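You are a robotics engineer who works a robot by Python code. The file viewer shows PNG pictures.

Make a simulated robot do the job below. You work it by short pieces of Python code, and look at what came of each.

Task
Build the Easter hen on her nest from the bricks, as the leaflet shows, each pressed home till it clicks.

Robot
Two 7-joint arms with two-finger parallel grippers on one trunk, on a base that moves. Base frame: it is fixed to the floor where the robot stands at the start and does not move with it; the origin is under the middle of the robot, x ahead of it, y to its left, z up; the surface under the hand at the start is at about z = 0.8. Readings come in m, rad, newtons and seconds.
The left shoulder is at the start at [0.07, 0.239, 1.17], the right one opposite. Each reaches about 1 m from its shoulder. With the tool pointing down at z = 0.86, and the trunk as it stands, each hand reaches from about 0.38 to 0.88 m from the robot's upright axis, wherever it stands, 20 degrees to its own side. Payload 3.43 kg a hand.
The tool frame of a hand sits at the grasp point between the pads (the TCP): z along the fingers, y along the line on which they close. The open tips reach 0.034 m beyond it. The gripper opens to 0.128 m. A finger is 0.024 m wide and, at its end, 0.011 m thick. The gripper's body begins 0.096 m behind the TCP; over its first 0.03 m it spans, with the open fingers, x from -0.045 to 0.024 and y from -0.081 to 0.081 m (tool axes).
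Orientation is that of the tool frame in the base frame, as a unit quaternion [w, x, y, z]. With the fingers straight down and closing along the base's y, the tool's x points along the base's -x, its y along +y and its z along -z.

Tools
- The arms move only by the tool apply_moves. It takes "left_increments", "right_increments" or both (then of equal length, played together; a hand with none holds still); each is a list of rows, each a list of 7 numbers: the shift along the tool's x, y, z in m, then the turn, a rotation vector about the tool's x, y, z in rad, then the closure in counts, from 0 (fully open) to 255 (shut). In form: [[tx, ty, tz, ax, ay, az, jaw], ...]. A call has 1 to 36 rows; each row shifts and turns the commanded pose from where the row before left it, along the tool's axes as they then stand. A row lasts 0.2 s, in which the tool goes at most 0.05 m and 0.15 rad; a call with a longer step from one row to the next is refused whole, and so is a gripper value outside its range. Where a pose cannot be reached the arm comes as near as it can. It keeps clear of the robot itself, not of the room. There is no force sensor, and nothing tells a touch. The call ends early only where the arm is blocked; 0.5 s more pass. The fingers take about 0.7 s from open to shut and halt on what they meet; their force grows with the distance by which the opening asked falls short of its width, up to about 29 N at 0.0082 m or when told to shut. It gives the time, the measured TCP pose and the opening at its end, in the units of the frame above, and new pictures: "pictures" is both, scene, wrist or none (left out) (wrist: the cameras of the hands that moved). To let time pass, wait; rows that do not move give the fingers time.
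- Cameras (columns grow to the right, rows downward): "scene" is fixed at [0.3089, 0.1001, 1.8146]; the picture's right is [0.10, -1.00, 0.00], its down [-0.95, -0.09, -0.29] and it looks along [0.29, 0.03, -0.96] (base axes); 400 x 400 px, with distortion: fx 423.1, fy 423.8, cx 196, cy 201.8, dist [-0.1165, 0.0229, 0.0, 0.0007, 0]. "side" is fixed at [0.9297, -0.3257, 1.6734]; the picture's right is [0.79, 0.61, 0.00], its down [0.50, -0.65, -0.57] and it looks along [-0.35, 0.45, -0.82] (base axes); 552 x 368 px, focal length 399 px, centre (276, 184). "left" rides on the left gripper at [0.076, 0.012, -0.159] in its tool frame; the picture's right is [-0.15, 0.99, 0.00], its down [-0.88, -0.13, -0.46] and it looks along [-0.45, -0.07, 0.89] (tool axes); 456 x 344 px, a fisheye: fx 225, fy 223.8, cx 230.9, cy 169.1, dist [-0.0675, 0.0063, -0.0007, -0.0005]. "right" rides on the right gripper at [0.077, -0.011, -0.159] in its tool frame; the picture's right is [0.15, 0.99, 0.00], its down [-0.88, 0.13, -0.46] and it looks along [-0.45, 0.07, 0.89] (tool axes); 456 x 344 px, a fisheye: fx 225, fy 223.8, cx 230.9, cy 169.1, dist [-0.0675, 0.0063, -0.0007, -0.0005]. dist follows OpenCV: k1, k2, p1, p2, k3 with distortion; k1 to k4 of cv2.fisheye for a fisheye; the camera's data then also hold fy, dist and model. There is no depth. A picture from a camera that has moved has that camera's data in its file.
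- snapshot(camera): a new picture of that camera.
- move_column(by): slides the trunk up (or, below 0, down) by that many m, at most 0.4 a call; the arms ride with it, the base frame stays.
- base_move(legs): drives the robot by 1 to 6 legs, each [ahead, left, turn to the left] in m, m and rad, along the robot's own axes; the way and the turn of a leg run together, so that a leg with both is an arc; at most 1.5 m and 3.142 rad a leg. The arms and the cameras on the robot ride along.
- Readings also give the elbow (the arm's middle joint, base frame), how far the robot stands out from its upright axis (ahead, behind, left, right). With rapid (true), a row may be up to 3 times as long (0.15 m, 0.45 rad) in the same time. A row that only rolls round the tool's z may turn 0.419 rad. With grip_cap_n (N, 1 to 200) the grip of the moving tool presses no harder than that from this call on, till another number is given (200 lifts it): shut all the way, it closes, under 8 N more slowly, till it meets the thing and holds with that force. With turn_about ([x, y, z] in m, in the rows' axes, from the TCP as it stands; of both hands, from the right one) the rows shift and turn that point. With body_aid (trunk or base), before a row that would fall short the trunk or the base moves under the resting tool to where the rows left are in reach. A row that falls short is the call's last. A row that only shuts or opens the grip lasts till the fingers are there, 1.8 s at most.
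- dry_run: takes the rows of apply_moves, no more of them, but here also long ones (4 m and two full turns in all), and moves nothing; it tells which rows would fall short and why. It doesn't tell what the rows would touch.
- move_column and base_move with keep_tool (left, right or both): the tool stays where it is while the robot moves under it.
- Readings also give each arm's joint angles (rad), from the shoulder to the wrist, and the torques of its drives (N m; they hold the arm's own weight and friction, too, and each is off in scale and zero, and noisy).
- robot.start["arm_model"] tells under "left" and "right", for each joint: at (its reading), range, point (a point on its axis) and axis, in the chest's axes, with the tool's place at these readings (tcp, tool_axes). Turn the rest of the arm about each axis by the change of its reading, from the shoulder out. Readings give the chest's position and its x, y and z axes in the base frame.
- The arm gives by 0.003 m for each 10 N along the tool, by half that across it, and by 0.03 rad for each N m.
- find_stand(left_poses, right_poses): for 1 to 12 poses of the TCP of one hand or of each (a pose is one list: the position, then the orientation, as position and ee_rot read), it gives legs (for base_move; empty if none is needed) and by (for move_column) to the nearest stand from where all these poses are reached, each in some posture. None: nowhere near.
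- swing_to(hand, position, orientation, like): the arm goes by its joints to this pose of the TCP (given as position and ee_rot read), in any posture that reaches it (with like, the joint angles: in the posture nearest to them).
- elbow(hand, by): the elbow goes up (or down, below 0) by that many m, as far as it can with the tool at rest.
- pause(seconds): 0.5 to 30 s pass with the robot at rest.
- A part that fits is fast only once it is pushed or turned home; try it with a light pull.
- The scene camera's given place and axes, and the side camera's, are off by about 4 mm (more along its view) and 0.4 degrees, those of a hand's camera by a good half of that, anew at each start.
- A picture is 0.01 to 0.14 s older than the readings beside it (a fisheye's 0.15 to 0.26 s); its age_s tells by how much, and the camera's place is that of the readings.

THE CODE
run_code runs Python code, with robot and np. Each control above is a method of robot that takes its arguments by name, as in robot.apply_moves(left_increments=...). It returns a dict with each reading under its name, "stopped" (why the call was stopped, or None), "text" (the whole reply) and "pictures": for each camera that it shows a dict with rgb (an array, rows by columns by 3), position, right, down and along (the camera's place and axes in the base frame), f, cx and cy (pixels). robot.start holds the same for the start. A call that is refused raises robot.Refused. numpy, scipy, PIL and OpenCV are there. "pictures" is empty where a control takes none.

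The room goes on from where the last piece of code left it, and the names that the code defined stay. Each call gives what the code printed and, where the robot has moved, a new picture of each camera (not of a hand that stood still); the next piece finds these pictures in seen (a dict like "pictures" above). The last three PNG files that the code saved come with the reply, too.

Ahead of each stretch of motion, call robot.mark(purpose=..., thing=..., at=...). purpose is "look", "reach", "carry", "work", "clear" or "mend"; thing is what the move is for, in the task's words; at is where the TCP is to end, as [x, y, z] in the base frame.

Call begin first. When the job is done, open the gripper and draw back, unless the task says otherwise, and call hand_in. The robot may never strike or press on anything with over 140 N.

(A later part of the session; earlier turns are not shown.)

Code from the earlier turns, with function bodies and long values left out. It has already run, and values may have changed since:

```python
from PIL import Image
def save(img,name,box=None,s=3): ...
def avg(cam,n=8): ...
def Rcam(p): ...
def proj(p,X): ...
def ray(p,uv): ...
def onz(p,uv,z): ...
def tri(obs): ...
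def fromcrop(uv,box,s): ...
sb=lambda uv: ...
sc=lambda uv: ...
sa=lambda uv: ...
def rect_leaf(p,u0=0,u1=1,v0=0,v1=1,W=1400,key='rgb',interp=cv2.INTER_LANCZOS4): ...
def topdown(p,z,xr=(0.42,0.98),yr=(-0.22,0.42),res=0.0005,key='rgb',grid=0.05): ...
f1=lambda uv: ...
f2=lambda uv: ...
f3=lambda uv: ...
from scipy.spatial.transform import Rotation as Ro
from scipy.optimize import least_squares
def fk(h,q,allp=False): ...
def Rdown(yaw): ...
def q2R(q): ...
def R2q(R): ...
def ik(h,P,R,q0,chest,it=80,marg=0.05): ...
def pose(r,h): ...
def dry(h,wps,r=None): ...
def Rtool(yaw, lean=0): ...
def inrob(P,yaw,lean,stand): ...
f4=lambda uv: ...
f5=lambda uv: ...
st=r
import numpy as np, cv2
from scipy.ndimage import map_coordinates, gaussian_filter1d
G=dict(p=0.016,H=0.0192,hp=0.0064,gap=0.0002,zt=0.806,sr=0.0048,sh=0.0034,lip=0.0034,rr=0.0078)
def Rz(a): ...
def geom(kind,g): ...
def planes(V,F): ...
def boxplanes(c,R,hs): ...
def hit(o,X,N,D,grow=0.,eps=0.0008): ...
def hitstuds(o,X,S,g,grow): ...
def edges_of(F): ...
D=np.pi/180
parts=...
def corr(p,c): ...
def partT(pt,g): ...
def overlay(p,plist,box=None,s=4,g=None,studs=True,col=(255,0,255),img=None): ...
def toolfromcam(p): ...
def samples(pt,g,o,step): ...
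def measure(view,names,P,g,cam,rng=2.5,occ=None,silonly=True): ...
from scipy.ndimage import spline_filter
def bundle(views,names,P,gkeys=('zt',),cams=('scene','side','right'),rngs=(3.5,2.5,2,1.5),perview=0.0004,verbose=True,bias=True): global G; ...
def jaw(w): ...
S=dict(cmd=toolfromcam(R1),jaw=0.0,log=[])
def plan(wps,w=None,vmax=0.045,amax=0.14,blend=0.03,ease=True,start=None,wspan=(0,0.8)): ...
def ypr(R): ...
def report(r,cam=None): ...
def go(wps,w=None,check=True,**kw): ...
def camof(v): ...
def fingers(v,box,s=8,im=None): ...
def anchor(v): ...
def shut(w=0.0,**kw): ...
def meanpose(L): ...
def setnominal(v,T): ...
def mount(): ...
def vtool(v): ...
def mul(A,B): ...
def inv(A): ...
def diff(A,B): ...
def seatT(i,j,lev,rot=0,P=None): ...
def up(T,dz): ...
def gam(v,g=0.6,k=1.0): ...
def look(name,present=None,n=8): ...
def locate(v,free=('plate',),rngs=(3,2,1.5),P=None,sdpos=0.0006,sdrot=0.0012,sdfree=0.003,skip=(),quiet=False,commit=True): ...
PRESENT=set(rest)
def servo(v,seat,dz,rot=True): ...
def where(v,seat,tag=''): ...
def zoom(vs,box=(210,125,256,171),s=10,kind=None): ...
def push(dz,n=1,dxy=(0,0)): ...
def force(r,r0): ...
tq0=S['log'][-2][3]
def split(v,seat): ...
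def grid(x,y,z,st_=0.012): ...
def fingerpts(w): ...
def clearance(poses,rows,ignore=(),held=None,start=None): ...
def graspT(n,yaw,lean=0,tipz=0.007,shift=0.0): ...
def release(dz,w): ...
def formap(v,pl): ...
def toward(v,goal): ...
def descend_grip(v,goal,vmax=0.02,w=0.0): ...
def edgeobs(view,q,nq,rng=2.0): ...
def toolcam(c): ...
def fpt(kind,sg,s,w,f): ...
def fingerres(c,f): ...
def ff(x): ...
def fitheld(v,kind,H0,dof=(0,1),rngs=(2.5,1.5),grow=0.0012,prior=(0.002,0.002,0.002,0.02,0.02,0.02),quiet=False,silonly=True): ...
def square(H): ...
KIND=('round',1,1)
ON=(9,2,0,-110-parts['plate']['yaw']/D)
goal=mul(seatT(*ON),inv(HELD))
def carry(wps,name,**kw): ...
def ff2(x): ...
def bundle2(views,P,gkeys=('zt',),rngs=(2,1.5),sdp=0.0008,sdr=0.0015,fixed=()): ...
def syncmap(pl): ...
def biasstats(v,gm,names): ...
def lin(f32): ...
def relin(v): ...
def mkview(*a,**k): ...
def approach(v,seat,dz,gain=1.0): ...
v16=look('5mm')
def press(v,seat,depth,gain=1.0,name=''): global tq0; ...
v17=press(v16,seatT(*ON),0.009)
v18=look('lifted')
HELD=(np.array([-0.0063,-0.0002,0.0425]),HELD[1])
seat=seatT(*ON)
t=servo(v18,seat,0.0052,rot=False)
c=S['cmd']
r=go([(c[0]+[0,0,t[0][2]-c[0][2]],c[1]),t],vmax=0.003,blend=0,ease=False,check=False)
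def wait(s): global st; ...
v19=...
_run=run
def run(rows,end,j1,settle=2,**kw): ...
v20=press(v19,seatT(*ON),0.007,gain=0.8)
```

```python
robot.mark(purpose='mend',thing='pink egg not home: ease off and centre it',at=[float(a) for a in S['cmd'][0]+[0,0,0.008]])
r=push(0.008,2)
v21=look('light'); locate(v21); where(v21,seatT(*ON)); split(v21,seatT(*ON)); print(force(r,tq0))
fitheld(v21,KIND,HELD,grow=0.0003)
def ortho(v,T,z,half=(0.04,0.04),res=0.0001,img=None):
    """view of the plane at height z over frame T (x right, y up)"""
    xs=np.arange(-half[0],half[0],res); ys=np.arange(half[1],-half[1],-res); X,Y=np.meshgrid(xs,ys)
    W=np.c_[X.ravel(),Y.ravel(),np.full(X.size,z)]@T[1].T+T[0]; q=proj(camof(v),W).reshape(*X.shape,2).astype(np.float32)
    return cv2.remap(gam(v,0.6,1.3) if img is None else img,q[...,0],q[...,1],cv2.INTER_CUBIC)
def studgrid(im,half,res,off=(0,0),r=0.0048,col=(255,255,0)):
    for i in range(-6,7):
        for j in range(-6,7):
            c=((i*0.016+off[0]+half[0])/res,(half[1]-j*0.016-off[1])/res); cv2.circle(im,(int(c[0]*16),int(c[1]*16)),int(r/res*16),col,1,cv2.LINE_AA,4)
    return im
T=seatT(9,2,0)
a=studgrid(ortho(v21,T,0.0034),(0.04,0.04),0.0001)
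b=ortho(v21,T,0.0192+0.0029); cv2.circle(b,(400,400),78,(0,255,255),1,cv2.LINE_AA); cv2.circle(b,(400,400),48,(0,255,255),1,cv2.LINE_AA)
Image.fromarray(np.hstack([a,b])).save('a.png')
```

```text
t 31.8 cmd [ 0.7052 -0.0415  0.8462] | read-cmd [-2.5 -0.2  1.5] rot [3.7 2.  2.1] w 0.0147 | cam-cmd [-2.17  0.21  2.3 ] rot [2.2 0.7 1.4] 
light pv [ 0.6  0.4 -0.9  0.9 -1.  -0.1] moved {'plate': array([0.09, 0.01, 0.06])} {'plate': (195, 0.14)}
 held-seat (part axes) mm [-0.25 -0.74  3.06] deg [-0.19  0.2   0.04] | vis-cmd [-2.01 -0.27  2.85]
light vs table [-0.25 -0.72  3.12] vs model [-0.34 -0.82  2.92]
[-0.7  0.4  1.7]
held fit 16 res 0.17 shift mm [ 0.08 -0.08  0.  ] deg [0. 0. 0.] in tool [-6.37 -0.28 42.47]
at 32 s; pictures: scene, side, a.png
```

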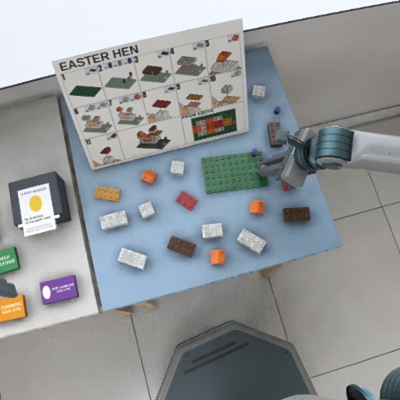

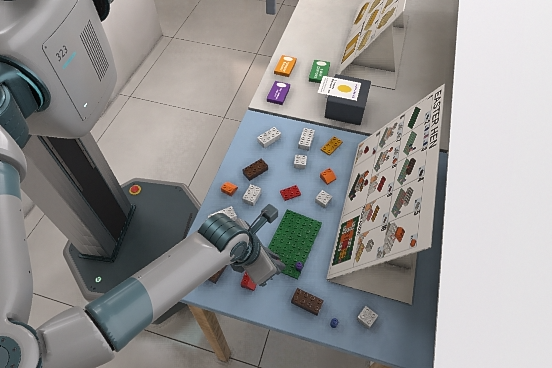

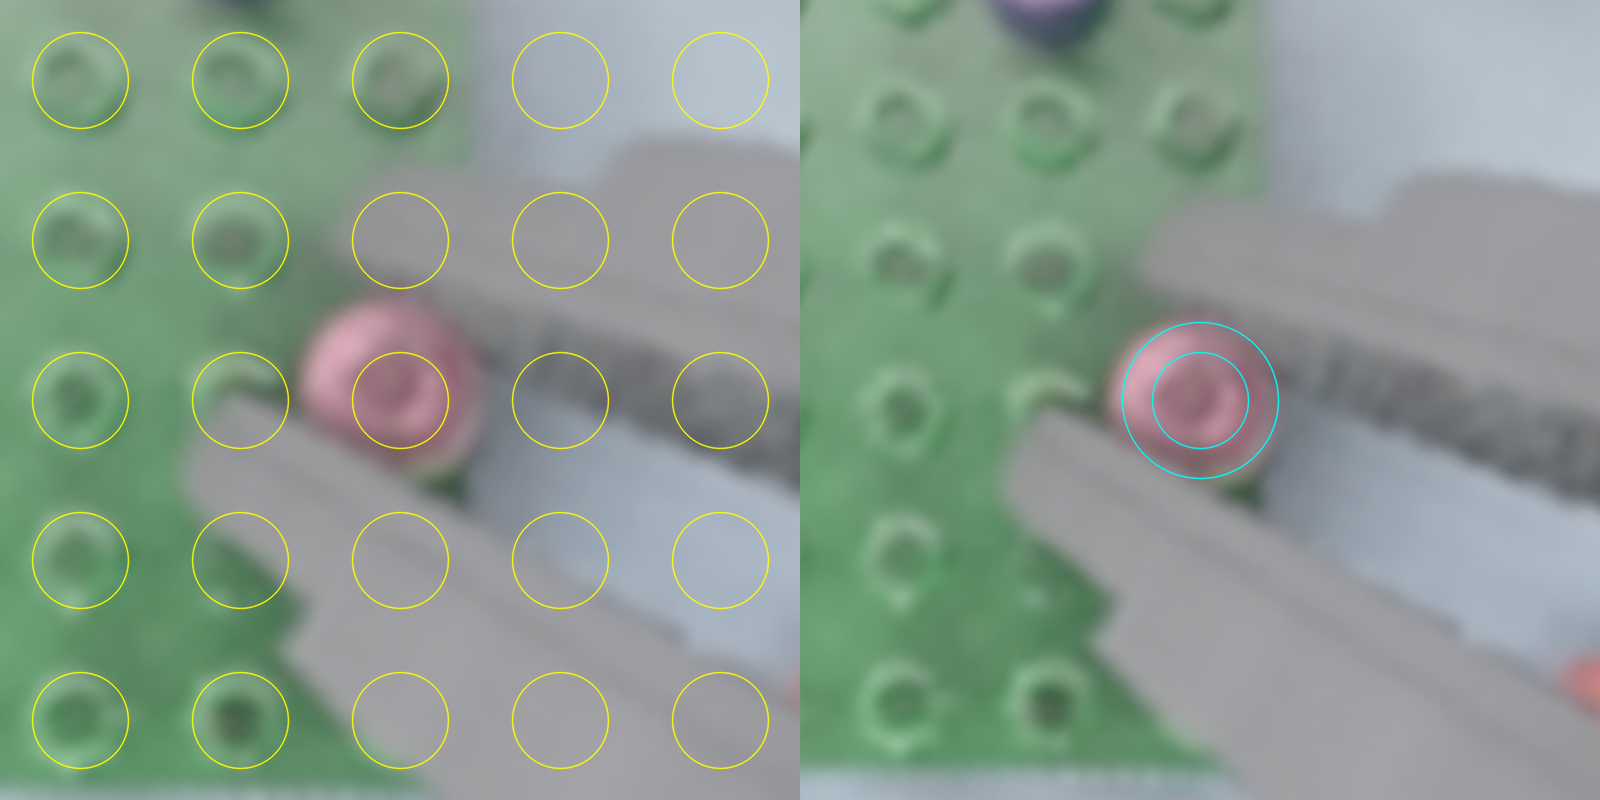

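```python
seat=seatT(*ON); d=seat[1]@np.array([0.00035,0.0007,0])
c=S['cmd']; r=run([[*map(float,c[1].T@d),0,0,0,S['jaw']]],(c[0]+d,c[1]),S['jaw'],settle=4)
v22=look('slid'); locate(v22); where(v22,seatT(*ON)); split(v22,seatT(*ON)); print(force(r,tq0))
```

```text
t 32.9 cmd [ 0.7057 -0.0421  0.8462] | read-cmd [-1.6  0.1  0.6] rot [2.1 0.9 1.7] w 0.0147 | cam-cmd [-2.02 -0.96  1.6 ] rot [2.  1.2 0.6] 
slid pv [ 0.5  0.1  0.2  0.3 -1.  -0. ] moved {'plate': array([ 0.47, -1.24, -0.06])} {'plate': (196, 0.18), 'w24A': (46, 0.58)}
 held-seat (part axes) mm [-0.79 -0.26  1.14] deg [-0.16  0.12  0.07] | vis-cmd [-1.53 -0.54  0.95]
slid vs table [-0.79 -0.24  1.26] vs model [-1.12 -0.43  0.63]
[-1.5  1.8  2.3]
at 33 s; pictures: scene, side
```

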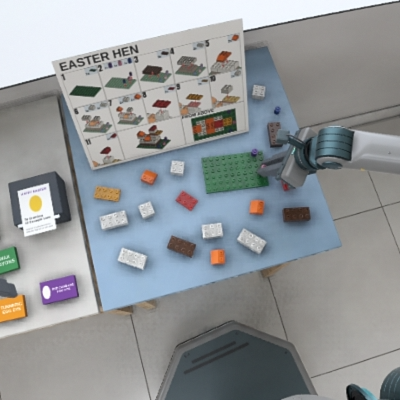

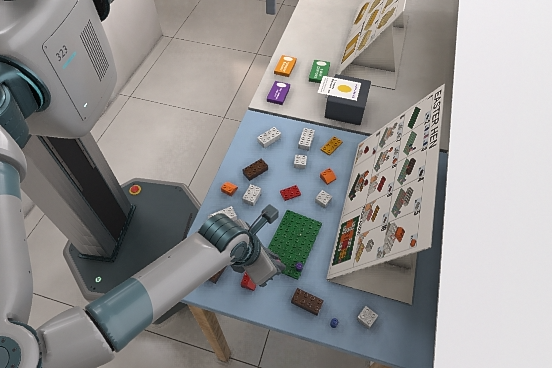

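```python
robot.mark(purpose='work',thing='press the pink egg home',at=[float(a) for a in goal[0]])
r=push(-0.009,2)
v23=look('pressed'); locate(v23); where(v23,seatT(*ON)); split(v23,seatT(*ON)); print(force(r,tq0))
z=where(v23,seatT(*ON))[0][2]
if z<0.0008:
    robot.mark(purpose='work',thing='light pull on the pink egg',at=[float(a) for a in goal[0]+[0,0,0.002]])
    r=push(0.0125,2); v24=look('pull'); split(v24,seatT(*ON)); print(force(r,tq0))
```

```text
t 33.8 cmd [ 0.7057 -0.0421  0.8372] | read-cmd [-1.3 -0.1  7.7] rot [ 7.5 -1.9 -3. ] w 0.0147 | cam-cmd [-1.99 -2.01  9.07] rot [ 7.4 -0.   0.7] 
pressed pv [-0.1 -0.2  0.2  0.4  0.1 -1.1] moved {'plate': array([ 0.15, -0.23, -0.04])} {'plate': (195, 0.2), 'w24A': (46, 0.52), 'w22B': (6, 0.59)}
 held-seat (part axes) mm [-0.97 -0.41 -0.59] deg [-0.09  0.46  0.04] | vis-cmd [-1.66 -0.77  8.15]
pressed vs table [-0.97 -0.39 -0.49] vs model [-1.14 -0.48 -0.82]
[-1.2 -0.4 17.3]
 held-seat (part axes) mm [-0.97 -0.39 -0.49] deg [-0.08  0.47  0.04] | vis-cmd [-1.65 -0.79  8.24]
t 34.8 cmd [ 0.7057 -0.0421  0.8497] | read-cmd [-2.4 -1.   0.1] rot [-2.2  0.3  1.3] w 0.0147 | cam-cmd [-2.85 -1.35  1.22] rot [0.4 0.3 0.1] 
pull vs table [-0.03 -0.04  2.78] vs model [-0.91 -0.61 -0.72]
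[ 0.5  1.  -2.8]
at 35 s; pictures: scene, side
```

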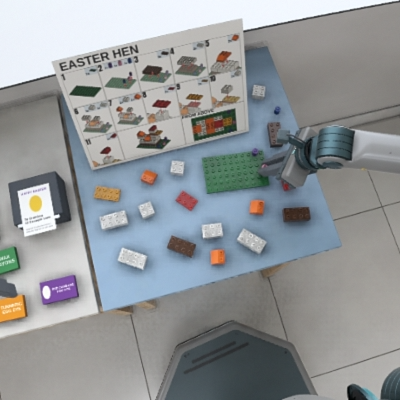

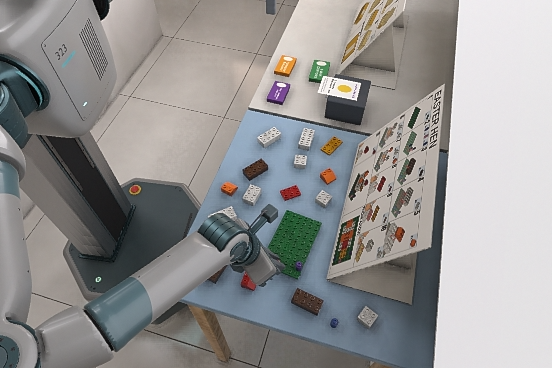

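```python
def fitworld(v,n,T0,dof=(0,1),**k):
    H=fitheld(v,parts[n]['kind'],mul(inv(vtool(v)),T0),dof=dof,quiet=True,**k); W=mul(vtool(v),H); return np.round(T0[1].T@(W[0]-T0[0])*1000,2)
for v in (v19,v21,v22,v23):
    PP=locate(v,quiet=True,commit=False,sdfree=0.01)
    print(v['name'],'purple',fitworld(v,'purple',seatT(8,5,0,P=PP),grow=0.002),'pink',fitworld(v,'pink',up(seatT(9,2,0,P=PP),0.0034 if v is v21 else 0),grow=0.0003))
PP=locate(v23,quiet=True,commit=False)
cam=camof(v23); m=measure(v23,['plate'],PP,G,cam,1.5); V=geom(('plate',10,6),G)[0]; t,R=partT(PP['plate'],G); W=V@R.T+t; d={}
for e in m:
    X=W[e[1]]*(1-e[3])+W[e[2]]*e[3]; d.setdefault((tuple(np.round(V[e[1]]*1000)),tuple(np.round(V[e[2]]*1000))),[]).append(round(float(-(proj(cam,X)[0]-e[4:6])@np.array(e[6:8])),1))
for k,e in d.items(): print(np.array(k).tolist(),e[::2])
im=overlay(cam,[dict(kind=KIND,T=seatT(9,2,0,P=PP)),dict(kind=KIND,T=seatT(8,5,0,P=PP)),PP['plate']],(205,95,290,175),13,img=np.clip(lin(v23['f32'])*2.5,0,255).astype(np.uint8))
Image.fromarray(im).save('a.png')
```

```text
settle 2 purple [-0.16  0.15 -0.  ] pink [ 0.17  0.05 -0.  ]
light purple [-0.06  0.19 -0.  ] pink [-0.5  -0.58  0.  ]
slid purple [-0.19  0.05 -0.  ] pink [-0.71  0.29 -0.  ]
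pressed purple [-0.11  0.07 -0.  ] pink [-0.8   0.13 -0.  ]
[[80.0, -48.0, 6.0], [-80.0, -48.0, 6.0]] [0.3, 0.1, 0.1, 0.1, 0.1, -0.0, 0.3, -0.2, -0.0, 0.4, -0.3, -0.2, 0.1, -0.0, -0.1, 0.6, 0.0, -0.0, -0.0, 0.2, 0.2, 0.2, -0.0, 0.1, -0.0, 0.2, 0.4, 0.0, 0.1, 0.3, 0.4, 0.2, 0.1, 0.1, -0.1]
[[80.0, 48.0, 6.0], [-80.0, 48.0, 6.0]] [0.3, 0.1, 0.0, -0.1, 0.4, 0.2, 0.0, 0.0, -0.2, 0.8, -0.2, -0.1, -0.1, 0.2, 0.9, 0.5, -0.1, -0.0, 0.2, 1.4, 0.2, 1.0, 0.4, -0.2, 0.3, 0.4, 0.4, 0.0, 0.0, 0.4, 0.7, 0.5, -0.1, -0.0]
[[80.0, -48.0, 6.0], [80.0, 48.0, 6.0]] [-1.5, 0.6, 0.3, 0.2, 0.5, -0.3, 0.2]
[[-80.0, -48.0, 6.0], [-80.0, 48.0, 6.0]] [0.2, -0.2, 0.2, 0.2, 0.1, -0.3, 0.1, 0.3, 0.1, -0.4, -0.2, 0.3, 0.4, -0.7, -0.8, 0.3, 0.4, -0.6, -1.1, 0.3, 0.3, -0.5, -0.5]
at 35 s; pictures: a.png
```

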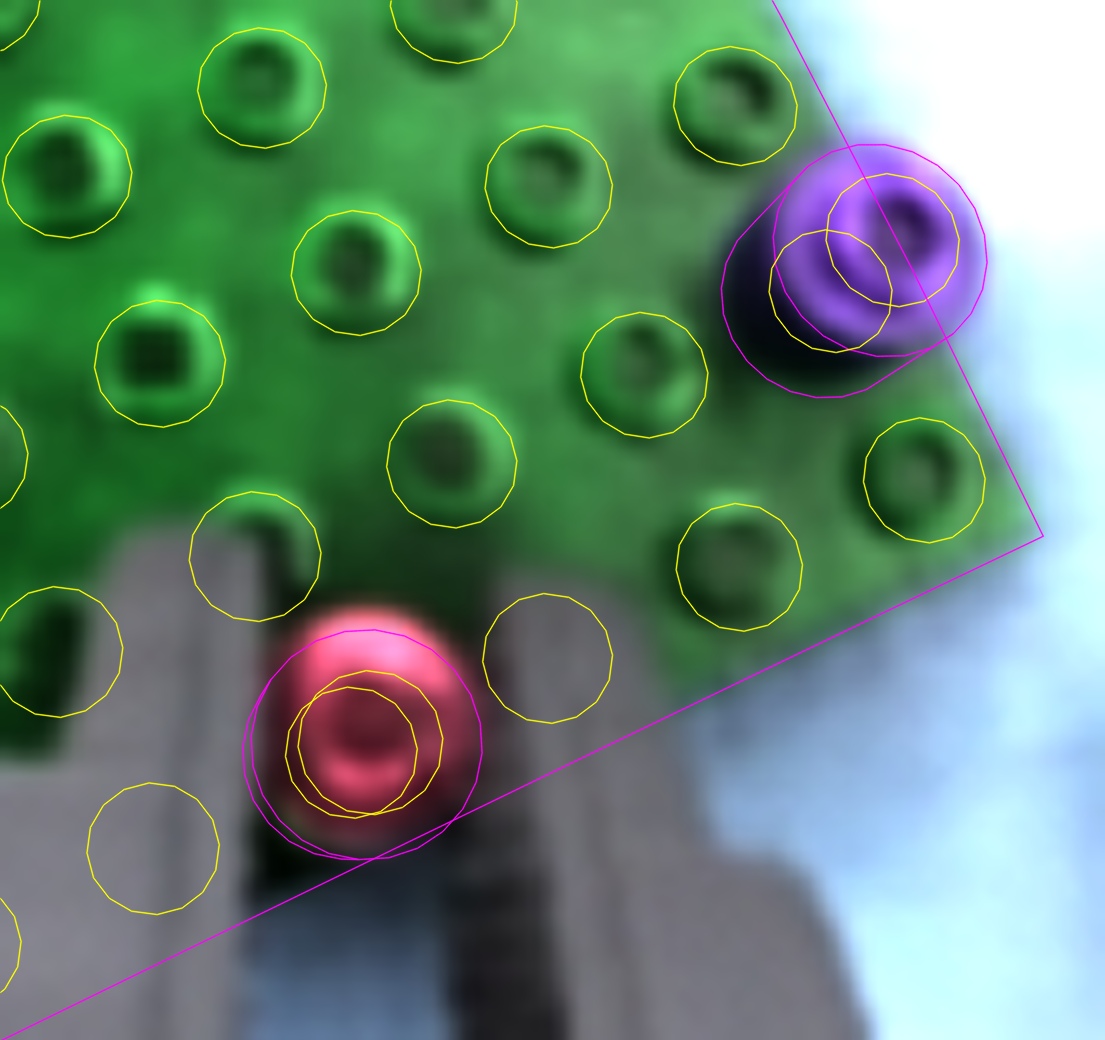

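```python
def placed(n):
    parts[n]['on']=ON; parts[n]['T']=seatT(*ON); PRESENT.add(n)
def reach(wps,w,**kw):
    rows,end,j1,ps=plan(wps,w,**kw); c=clearance(ps,rows); print(len(rows),c)
    d=robot.dry_run(right_increments=rows)['text']
    if 'every row is in reach' not in d: raise RuntimeError(d)
    if min([e for e,k in c.values() if k>0]+[9])<1.5: raise RuntimeError('clearance')
    return run(rows,end,j1)
def release(dz,w):
    c=S['cmd']; e=(c[0]+[0,0,dz],c[1]); d=c[1].T@[0,0,dz]
    rows=[[*map(float,d),0,0,0,S['jaw']],[0,0,0,0,0,0,jaw(w)]]
    return run(rows,e,jaw(w),settle=0)
def anchor(v,k=1.0):
    """shift my record of the commanded pose to where the settled hand is seen"""
    T=vtool(v); c=S['cmd']; d=(T[0]-v['cmd'][0])*k; rv=Ro.from_matrix(T[1]@v['cmd'][1].T).as_rotvec()*k*0.3
    S['cmd']=(c[0]+d,Ro.from_rotvec(rv).as_matrix()@c[1]); v['cmd']=(v['cmd'][0]+d,Ro.from_rotvec(rv).as_matrix()@v['cmd'][1])
robot.mark(purpose='clear',thing='pink egg (round brick)',at=[float(a) for a in S['cmd'][0]+[0,0,0.045]])
r=release(-0.0035,0.028); placed('pink')
S['cmd']=(S['cmd'][0]+[-0.0015,-0.0006,0.0008],S['cmd'][1])
g=graspT('blue',13.5,0,0.007)
robot.mark(purpose='reach',thing='blue egg (round brick)',at=[float(a) for a in g[0]])
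s0=S['cmd']
r=reach([up(s0,0.055),((0.80,-0.09,0.905),Rtool(-30,8)),up(g,0.055),up(g,0.025)],0.032)
v25=look('hover blue'); locate(v25,free=('blue','plate'))
print(diff(vtool(v25),S['cmd']))
Image.fromarray(overlay(camof(v25),[parts[n] for n in PRESENT],(130,0,430,220),4,studs=False)).save('a.png')
```

```text
t 36.0 cmd [ 0.7057 -0.0421  0.8462] | read-cmd [-2.7 -0.4 -0.5] rot [1.  2.5 2. ] w 0.0281 | cam-cmd [-3.   -1.02 -0.  ] rot [0.5 2.3 0.9] 
19 {'leaflet': (np.float64(14.5), 18), 'plate': (np.float64(11.6), 0), 'blue': (np.float64(9.4), 18), 'pink': (np.float64(6.2), 0)}
t 40.9 cmd [ 0.8822 -0.0592  0.8643] | read-cmd [ 0.5  1.8 -2.9] rot [0.  0.  0.9] w 0.0317 | cam-cmd [-0.03  0.4  -2.57] rot [-0.9 -2.2 -0.2] 
hover blue pv [ 0.1 -0.9 -0.7  0.8  0.9 -1.1] moved {'blue': array([ 0.07, -0.14,  0.05]), 'plate': array([-0.08,  0.09, -0.14])} {'plate': (116, 0.11), 'w22A': (19, 0.54), 'w22C': (10, 0.67), 'blue': (40, 0.17), 'pink': (15, 0.53)}
(array([-1.08,  0.85, -2.57]), array([-0.5, -0.2,  1.7]))
at 41 s; pictures: scene, right, side, a.png
```

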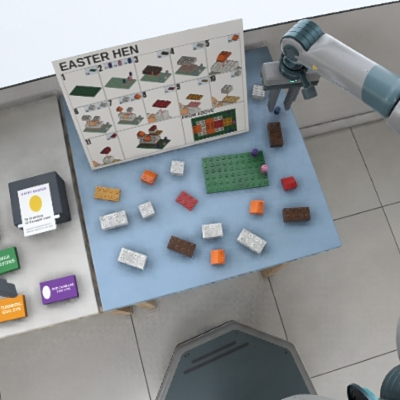

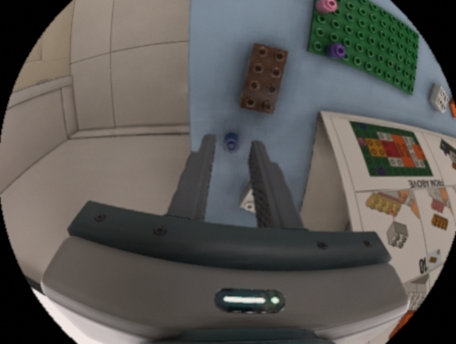

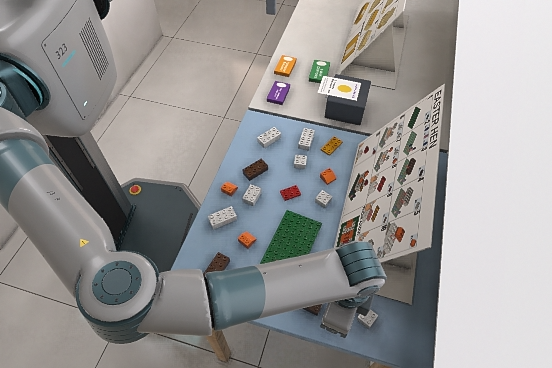

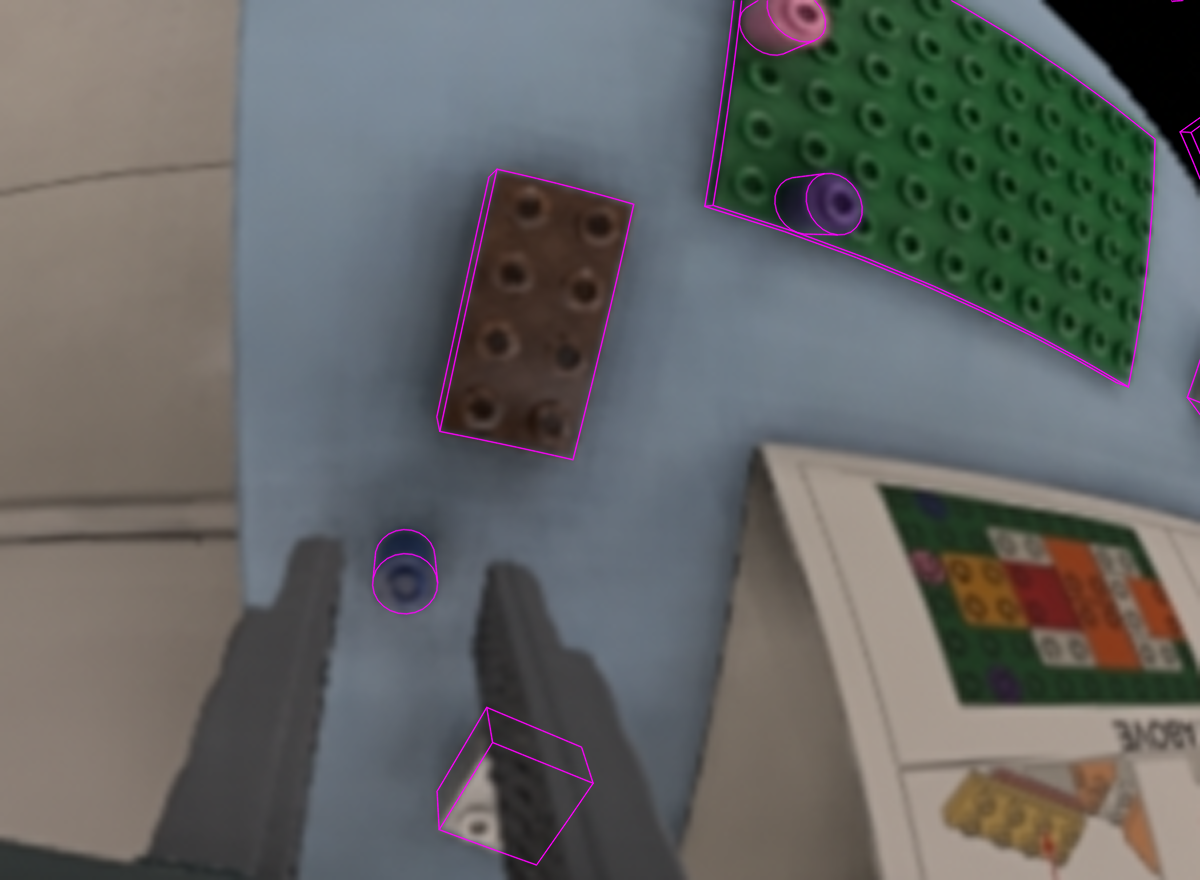

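```python
def descend_grip(v,goal,vmax=0.02,w=0.0):
    t=toward(v,goal); d=t[0]-S['cmd'][0]
    wps=[(t[0]-[0,0,d[2]*0.5],t[1]),t]
    rows,end,j1,ps=plan(wps,None,vmax=vmax,blend=0,ease=False)
    rows+= [[0,0,0,0,0,0,S['jaw']],[0,0,0,0,0,0,jaw(w)]]
    return run(rows,end,jaw(w),settle=1)
def grip(n,v,g,partyaw=None,grow=0.0008,box=(185,105,285,190),s=7):
    global HELD,KIND
    r=descend_grip(v,g); u=look('grip '+n); locate(u,free=(),skip=(n,)); T=vtool(u); print('tool-goal',*diff(T,g))
    KIND=parts[n]['kind']; t,R=partT(parts[n],G)
    if partyaw is not None: R=Rz(partyaw*D)
    H0=mul(inv(T),(t,R)); print('expected in tool',np.round(H0[0]*1000,2))
    H=fitheld(u,KIND,square(H0),dof=(0,1) if KIND[0]=='round' else (0,1,5),grow=grow); HELD=H; PRESENT.discard(n)
    Image.fromarray(np.hstack([overlay(camof(u),[dict(kind=KIND,T=mul(T,H))],box,s,img=gam(u,0.7,1.3),studs=False),overlay(camof(u),[],box,s,img=gam(u,0.7,1.3))])).save('a.png')
    return u
g=graspT('blue',13.5,0,0.007)
v26=grip('blue',v25,g,partyaw=13.5,grow=0.0003,box=(205,120,260,175),s=12)
```

```text
t 42.5 cmd [ 0.8833 -0.0602  0.8419] | read-cmd [-0.  -0.  -1.5] rot [-0.5 -0.2  2.7] w 0.0145 | cam-cmd [ 1.37 -1.4   0.07] rot [-2.8  0.9  2.3] 
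grip blue pv [ 1.2 -1.2 -0.1  0.7  0.3  0.1] moved {} {}
tool-goal [ 0.1  -0.9   1.35] [-1.2  1.3  0.8]
expected in tool [-0.18  0.93 42.35]
held fit 9 res 0.09 shift mm [ 0.03 -0.2   0.  ] deg [0. 0. 0.] in tool [-0.21 -0.2  42.35]
at 43 s; pictures: scene, right, side, a.png
```

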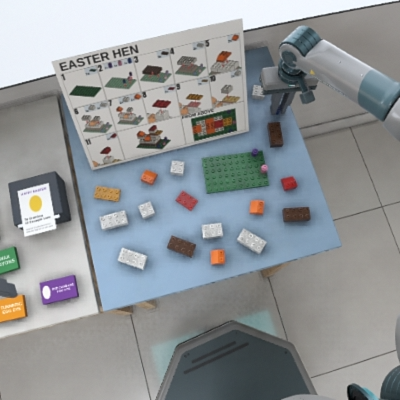

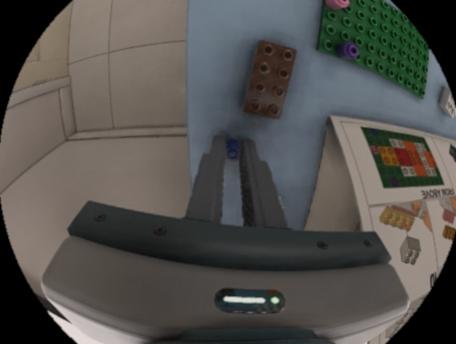

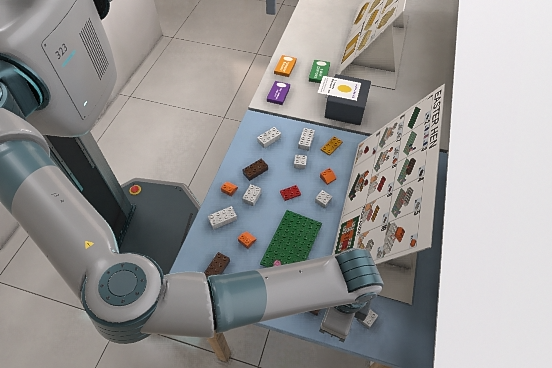

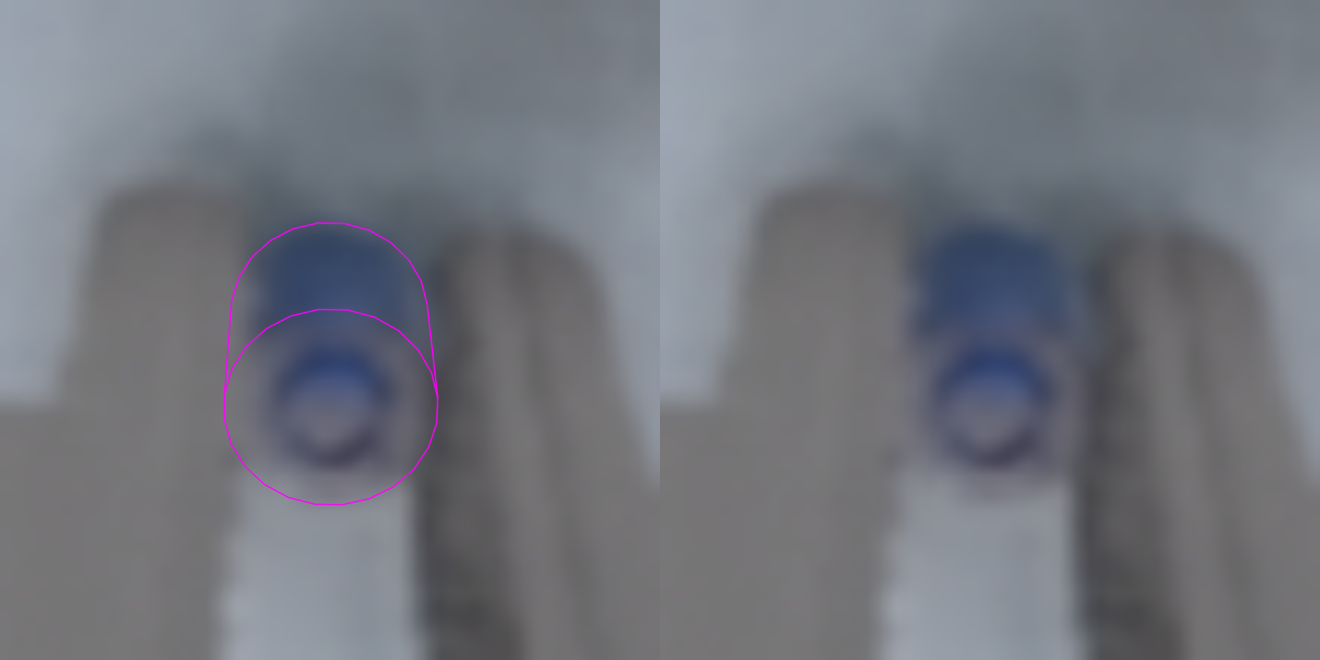

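```python
HELD=square(HELD); anchor(v26)
ON=(8,0,0,90); goal=mul(seatT(*ON),inv(HELD)); print(goal[0],ypr(goal[1]))
s0=S['cmd']
robot.mark(purpose='carry',thing='blue egg (round brick)',at=[float(a) for a in goal[0]])
r=carry([up(s0,0.045),((0.76,-0.06,0.895),s0[1]),up(goal,0.045),up(goal,0.007)],'blue',blend=0.025)
def hoverlook(name,box=(130,40,370,230),s=5,refit=True):
    u=look('hover '+name); locate(u); where(u,seatT(*ON)); split(u,seatT(*ON)); locate(u,quiet=True)
    if refit: u['H']=fitheld(u,KIND,HELD,dof=(0,1) if KIND[0]=='round' else (0,1,5),grow=0.0003 if KIND[0]=='round' else 0.0008)
    Image.fromarray(overlay(camof(u),[parts[n] for n in PRESENT if n=='plate' or 'on' in parts[n]]+[dict(kind=KIND,T=mul(vtool(u),HELD))],box,s,studs=False,img=gam(u,0.8,1.15))).save('a.png')
    return u
v27=hoverlook('blue')
```

```text
[ 0.67279487 -0.02426985  0.84705955] [13.54  0.09  0.  ]
8 {'leaflet': (np.float64(14.9), 0), 'table': (np.float64(8.3), 0), 'plate': (np.float64(3.6), 7), 'pink': (np.float64(10.9), 6)}
t 44.6 cmd [ 0.6728 -0.0243  0.8541] | read-cmd [0.  0.4 0.5] rot [ 0.4 -1.5 -1.8] w 0.0145 | cam-cmd [1.17 1.13 2.02] rot [-2.3 -0.9  0.8] 
hover blue pv [-1.   0.4 -1.5  0.6  0.1 -0.2] moved {'plate': array([-0.16, -0.97,  0.23])} {'plate': (100, 0.13)}
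 held-seat (part axes) mm [0.59 0.57 9.76] deg [-0.08 -0.02 -0.25] | vis-cmd [ 0.51 -0.33  2.76]
hover blue vs table [0.59 0.57 9.74] vs model [0.54 0.39 9.47]
held fit 16 res 0.24 shift mm [ 0.26 -0.09  0.  ] deg [0. 0. 0.] in tool [-0.47 -0.09 42.35]
at 45 s; pictures: scene, right, side, a.png
```

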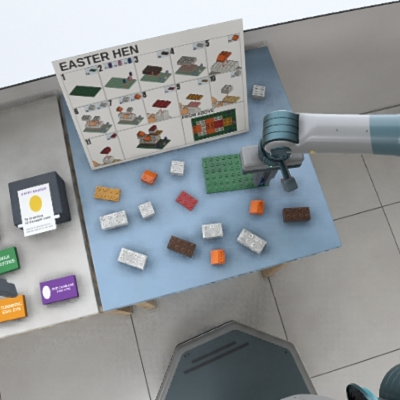

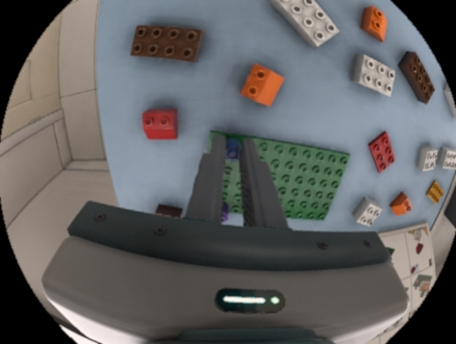

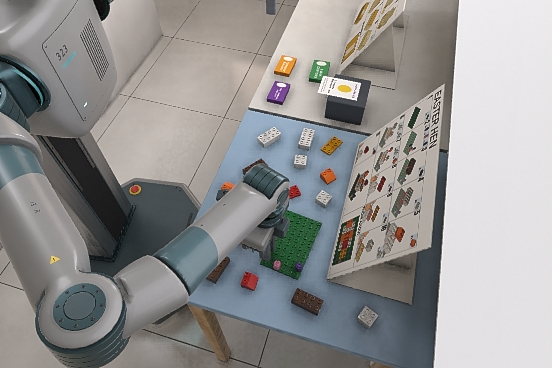

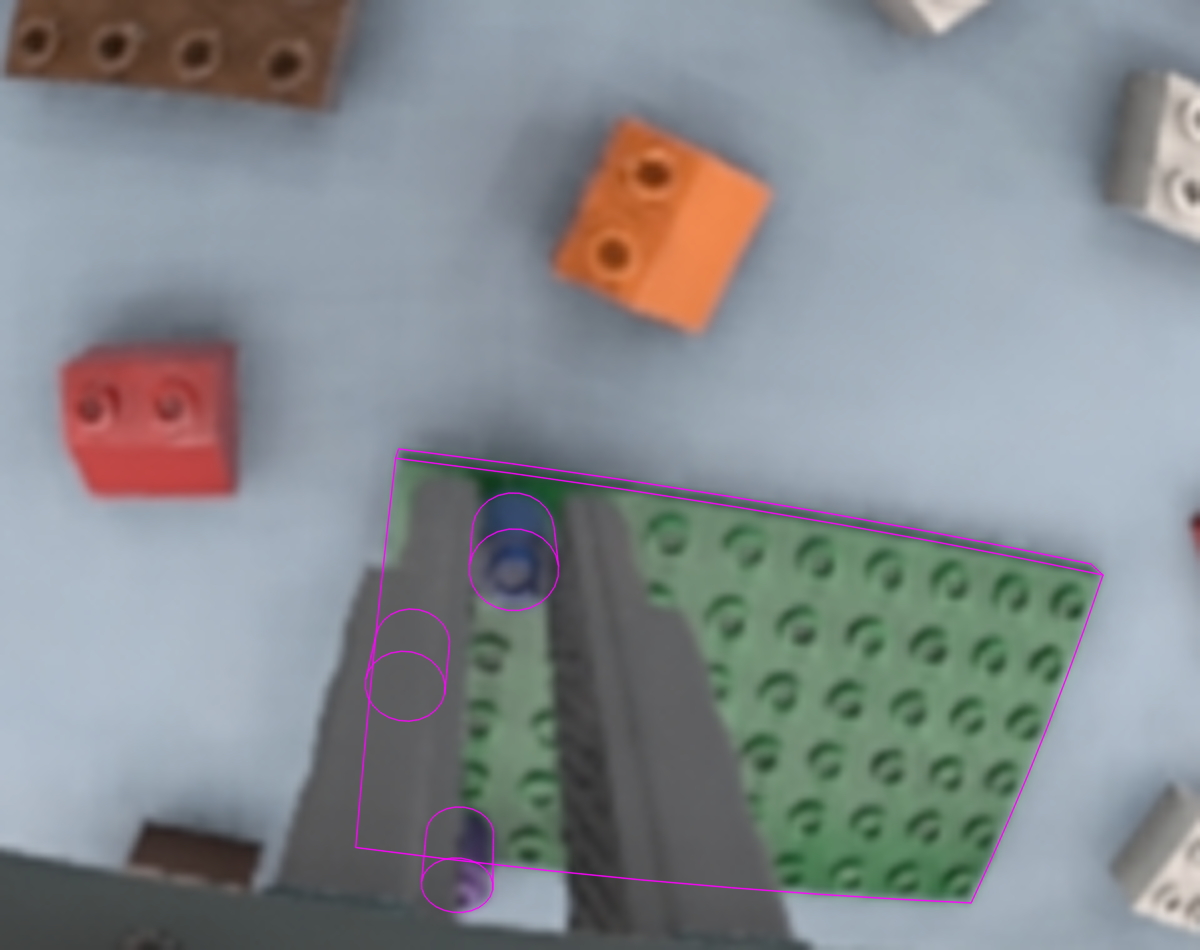

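```python
def touch(v,dz=0.0016,bias=(0,0),rot=False,name=''):
    """correct sideways while still clear, then sink to a light touch"""
    global tq0
    tq0=st['right_joint torques']; seat=seatT(*ON); seat=(seat[0]+seat[1]@[bias[0],bias[1],0],seat[1]); c=S['cmd']; t=servo(v,seat,0.0,rot=rot); S['home']=t
    h=c[0][2]-t[0][2]; zs=[min(h,0.0062),min(h,0.005),min(h,0.004),dz]; rows=[]; q=c
    for z in zs:
        T=up(t,z); rows.append([*map(float,q[1].T@(T[0]-q[0])),*map(float,Ro.from_matrix(q[1].T@T[1]).as_rotvec()),S['jaw']]); q=T
    r=run(rows,q,S['jaw']); u=look('touch '+name); locate(u); e,_=where(u,seatT(*ON)); print('force',force(r,tq0)); u['e']=e; return u
HELD=square(meanpose([HELD,v27['H']]))
robot.mark(purpose='work',thing='press the blue egg home',at=[float(a) for a in goal[0]])
v28=touch(v27)
```

```text
t 46.0 cmd [ 0.6722 -0.025   0.8459] | read-cmd [0.4 1.1 2.3] rot [-1.4 -3.7 -1.8] w 0.0145 | cam-cmd [ 2.2  -0.17  4.1 ] rot [-1.6 -0.9 -1. ] 
touch  pv [-0.6 -0.7 -0.   0.   1.  -1.4] moved {'plate': array([-0.2 , -0.55,  0.05])} {'plate': (96, 0.1)}
 held-seat (part axes) mm [0.7  0.57 1.75] deg [-0.1  -0.11 -0.26] | vis-cmd [ 0.84 -0.19  2.91]
force [-0. -3.  6.]
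at 46 s; pictures: scene, right, side
```

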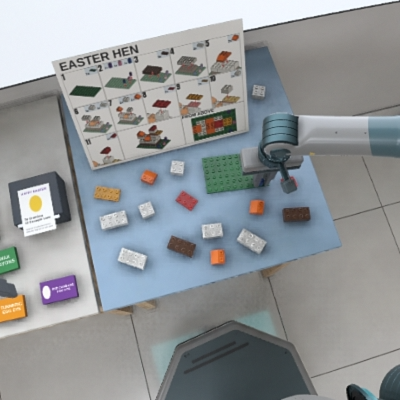

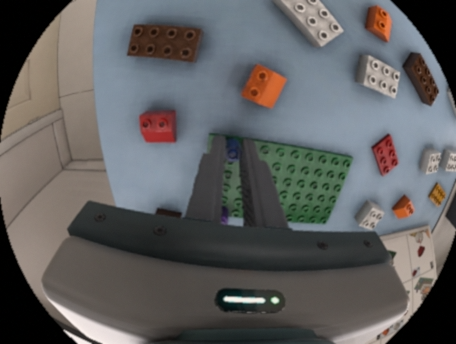

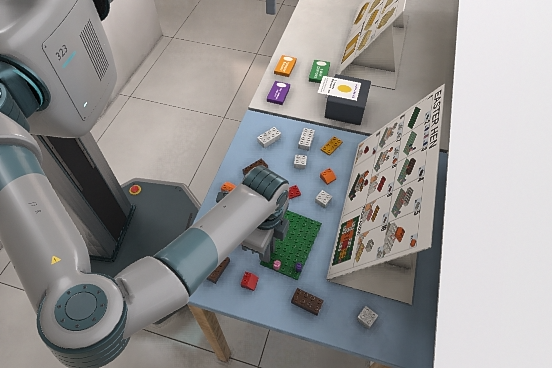

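```python
def pressdown(d,name,n=None):
    r=push(-d,n or int(np.ceil(d/0.005))); u=look('pressed '+name); locate(u); e,_=where(u,seatT(*ON)); split(u,seatT(*ON)); u['F']=force(r,tq0); print('force',u['F']); u['e']=e; return u
def pull(u,name,lift=0.0025):
    robot.mark(purpose='work',thing='light pull on the '+name,at=[float(a) for a in S['home'][0]+[0,0,lift]])
    dz=S['home'][0][2]+u['e'][2]+lift-S['cmd'][0][2]
    r=push(dz,int(np.ceil(dz/0.008))); w=look('pull '+name); split(w,seatT(*ON)); print('force',force(r,tq0)); return w
v29=pressdown(0.009,'blue')
if v29['e'][2]<0.0009: v30=pull(v29,'blue egg')
```

```text
t 46.9 cmd [ 0.6722 -0.025   0.8369] | read-cmd [1.1 0.3 8.9] rot [-1.4 -3.7 -1.8] w 0.0145 | cam-cmd [ 0.84  0.07 10.13] rot [-0.6 -3.7 -1.2] 
pressed blue pv [-0.4 -0.4  0.  -0.1  1.  -1.1] moved {'plate': array([0.04, 0.05, 0.03])} {'plate': (95, 0.11), 'w24B': (16, 0.78), 'w22A': (23, 0.52)}
 held-seat (part axes) mm [ 0.61  0.64 -0.83] deg [-0.08 -0.19 -0.31] | vis-cmd [ 0.75 -0.14  9.32]
pressed blue vs table [ 0.61  0.64 -0.85] vs model [ 0.47  0.47 -0.58]
force [-0.7 -4.8 19.4]
t 47.8 cmd [ 0.6722 -0.025   0.846 ] | read-cmd [0.4 1.5 1.5] rot [-1.6 -1.8  0.2] w 0.0145 | cam-cmd [2.02 0.8  1.07] rot [-1.8 -0.1  0.4] 
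pull blue egg vs table [ 0.94  1.5  -0.75] vs model [ 0.49  0.42 -0.25]
force [0.3 0.9 0.2]
at 48 s; pictures: scene, side
```

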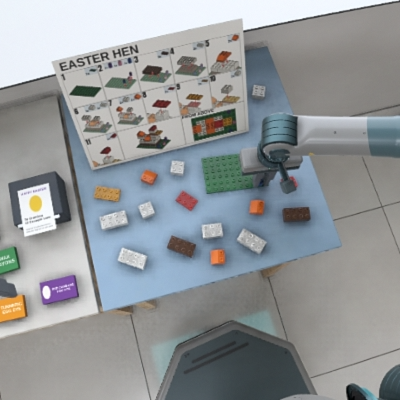

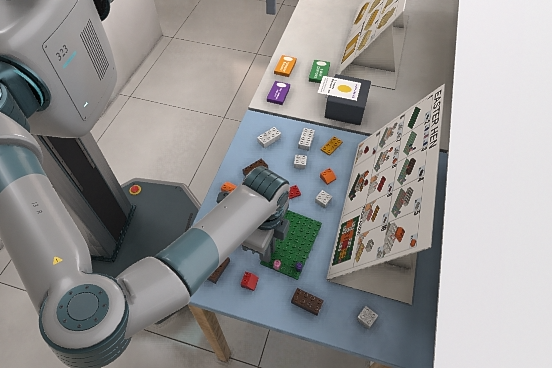

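```python
r=push(0.0025,1); v31=look('pull blue'); split(v31,seatT(*ON)); print(force(r,tq0))
```

```text
t 48.4 cmd [ 0.6722 -0.025   0.8485] | read-cmd [-0.8  2.1  1.1] rot [-1.6 -1.8  0.2] w 0.0145 | cam-cmd [ 1.25  0.65 -0.07] rot [-1.4  0.6 -1.2] 
pull blue vs table [0.25 1.81 1.15] vs model [0.32 0.57 0.19]
[-0.  -1.  -1.4]
at 48 s; pictures: scene, side
```

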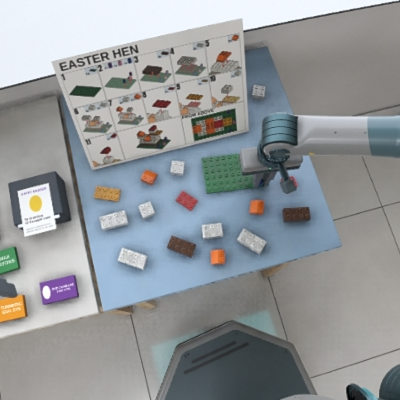

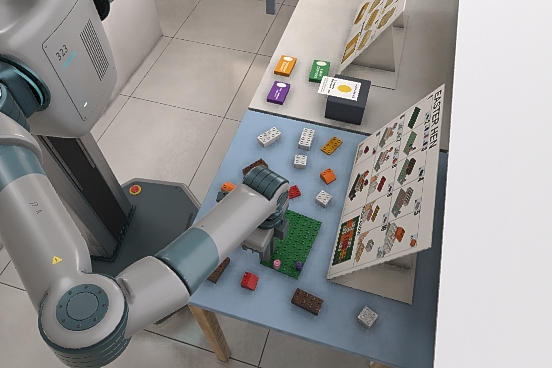

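```python
from scipy.ndimage import gaussian_filter
def hpf(v):
    if 'hpf' not in v:
        f=np.log(v['f32']+12); v['hpf']=[spline_filter(gaussian_filter(f[...,k],0.7)-gaussian_filter(f[...,k],4),3) for k in range(3)]
    return v['hpf']
def occl(v,X,skip=(),held=True,grow=0.004):
    o=camof(v)['position']; tp,tR=vtool(v); w=v['w']/2; ok=np.ones(len(X),bool); B=[]
    for sg in (-1,1):
        B.append(boxplanes(tp+tR@[0,sg*(w+0.0055),-0.035],tR,np.array([0.012,0.0055,0.069]))); B.append(boxplanes(tp+tR@[0,sg*(w+0.009),-0.055],tR,np.array([0.012,0.009,0.06])))
    B.append(boxplanes(tp+tR@[0,0,-0.126],tR,np.array([0.026,0.085,0.031])))
    if held:
        V,F,_=geom(KIND,G); t,R=mul((tp,tR),HELD); B.append(planes(V@R.T+t,F))
    for N,Dd in B: ok&=~hit(o,X,N,Dd,grow=grow,eps=0)
    for n in PRESENT:
        if n in skip: continue
        V,F,_=geom(parts[n]['kind'],G); t,R=partT(parts[n],G); ok&=~hit(o,X,*planes(V@R.T+t,F),eps=0.003)
    q=proj(camof(v),X); return ok&(q[:,0]>6)&(q[:,0]<450)&(q[:,1]>6)&(q[:,1]<338)&(np.hypot(q[:,0]-231,q[:,1]-169)<205)
def toppts(kind,T,step=0.0012):
    V,F,_=geom(kind,G); X=grid((V[:,0].min(),V[:,0].max()),(V[:,1].min(),V[:,1].max()),(0,0),step)[::2]; N,Dd=planes(V,F); upf=N[:,2]>0.3
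    X[:,2]=((Dd[upf]-X[:,:2]@N[upf,:2].T)/N[upf,2]).min(1)+0.0012; return X@T[1].T+T[0]
def align(u,w,X,c,sdr=0.03):
    """rigid motion (about c) of the points X relative to the camera, from picture u to w"""
    cam=camof(u); smp=lambda v,q: np.concatenate([map_coordinates(hpf(v)[k],[q[:,1],q[:,0]],order=3,prefilter=False) for k in range(3)])
    a=smp(u,proj(cam,X))
    def f(x): return np.r_[(smp(w,proj(cam,(X-c)@Ro.from_rotvec(x[3:]).as_matrix().T+c+x[:3]))-a)/0.03,x[3:]/sdr]
    s=least_squares(f,np.zeros(6),x_scale=[1e-3]*3+[1e-2]*3,loss='soft_l1',diff_step=None,max_nfev=30); return s.x
def follows(u,w):
    c=seatT(*ON)[0]; out={}
    for tag,names in (('model',[n for n in PRESENT if n=='plate' or 'on' in parts[n]]),('table',[n for n in PRESENT if n!='plate' and 'on' not in parts[n]])):
        X=np.concatenate([toppts(parts[n]['kind'],partT(parts[n],G)) for n in names] or [np.zeros((0,3))]); X=X[occl(u,X)] if len(X) else X
        if len(X)<50: continue
        x=align(u,w,X,c,0.03 if tag=='model' else 0.003); out[tag]=x; print(' ',tag,'moved in the picture by mm',np.round(x[:3]*1000,2),'mrad',np.round(x[3:]*1000,1),len(X))
    return out
locate(v29,quiet=True); follows(v28,v29); follows(v29,v31)
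```

```text
model moved in the picture by mm [-0.08 -0.04  2.67] mrad [-0.5  1.4 -0.9] 3876
  table moved in the picture by mm [ 0.04 -0.18  2.66] mrad [-0.4  0.4  0.2] 7811
  model moved in the picture by mm [-0.32 -0.26  0.66] mrad [-2.9 -2.8 -1.9] 3820
  table moved in the picture by mm [ 0.62 -1.01 -1.95] mrad [ 0.5 -2.5 -0.5] 7533
at 48 s; pictures: none, as the robot has not moved
```

```python
def pickyaw(n,axis,near):
    """tool yaw that closes along the part's x (axis=0) or y (axis=1), nearest to near"""
    y=parts[n]['yaw']/D+(-90 if axis==0 else 0); return y+180*np.round((near-y)/180)
def leave(n,thing,w,dz=-0.0035):
    robot.mark(purpose='clear',thing=thing,at=[float(a) for a in S['cmd'][0]+[0,0,0.04]])
    r=release(dz,w); placed(n)
def pickhover(n,thing,yaw,w,via=(),lean=0,tipz=0.007,shift=0,lift=0.045,hov=0.025,box=(130,40,350,230),s=5,wspan=(0.15,0.8)):
    g=graspT(n,yaw,lean,tipz,shift); robot.mark(purpose='reach',thing=thing,at=[float(a) for a in g[0]])
    r=reach([up(S['cmd'],lift),*via,up(g,hov+0.025),up(g,hov)],w,wspan=wspan,blend=0.025)
    u=look('hover '+n); locate(u,free=(n,'plate')); print('vis-cmd',*diff(vtool(u),S['cmd']))
    Image.fromarray(overlay(camof(u),[parts[k] for k in PRESENT],box,s,studs=False)).save('a.png'); return u
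leave('blue','blue egg (round brick)',0.028)
v32=pickhover('brB','first brown brick',pickyaw('brB',0,10),0.080)
```

```text
t 49.1 cmd [ 0.6722 -0.025   0.845 ] | read-cmd [0.4 2.1 0.6] rot [-1.9  0.2  2.2] w 0.0283 | cam-cmd [ 1.58 -0.12  1.04] rot [-1.5  0.3 -0.5] 
6 {'plate': (np.float64(10.3), 0), 'brB': (np.float64(9.4), 5), 'blue': (np.float64(5.5), 0), 'pink': (np.float64(12.8), 0)}
t 50.8 cmd [ 0.6005 -0.1195  0.8643] | read-cmd [ 0.4 -0.5 -0.7] rot [ 2.2 -1.8  1.1] w 0.0805 | cam-cmd [ 2.06 -0.48 -0.57] rot [ 2.7 -3.7  2.3] 
hover brB pv [-0.3  0.4 -0.8 -0.9  1.3 -1.1] moved {'brB': array([ 0.03,  0.13, -0.11]), 'plate': array([-1.05,  0.85, -0.19])} {'plate': (23, 0.07), 'brB': (104, 0.15)}
vis-cmd [ 1.36 -0.49  0.33] [ 3.4 -3.4  3.3]
at 51 s; pictures: scene, right, side, a.png
```

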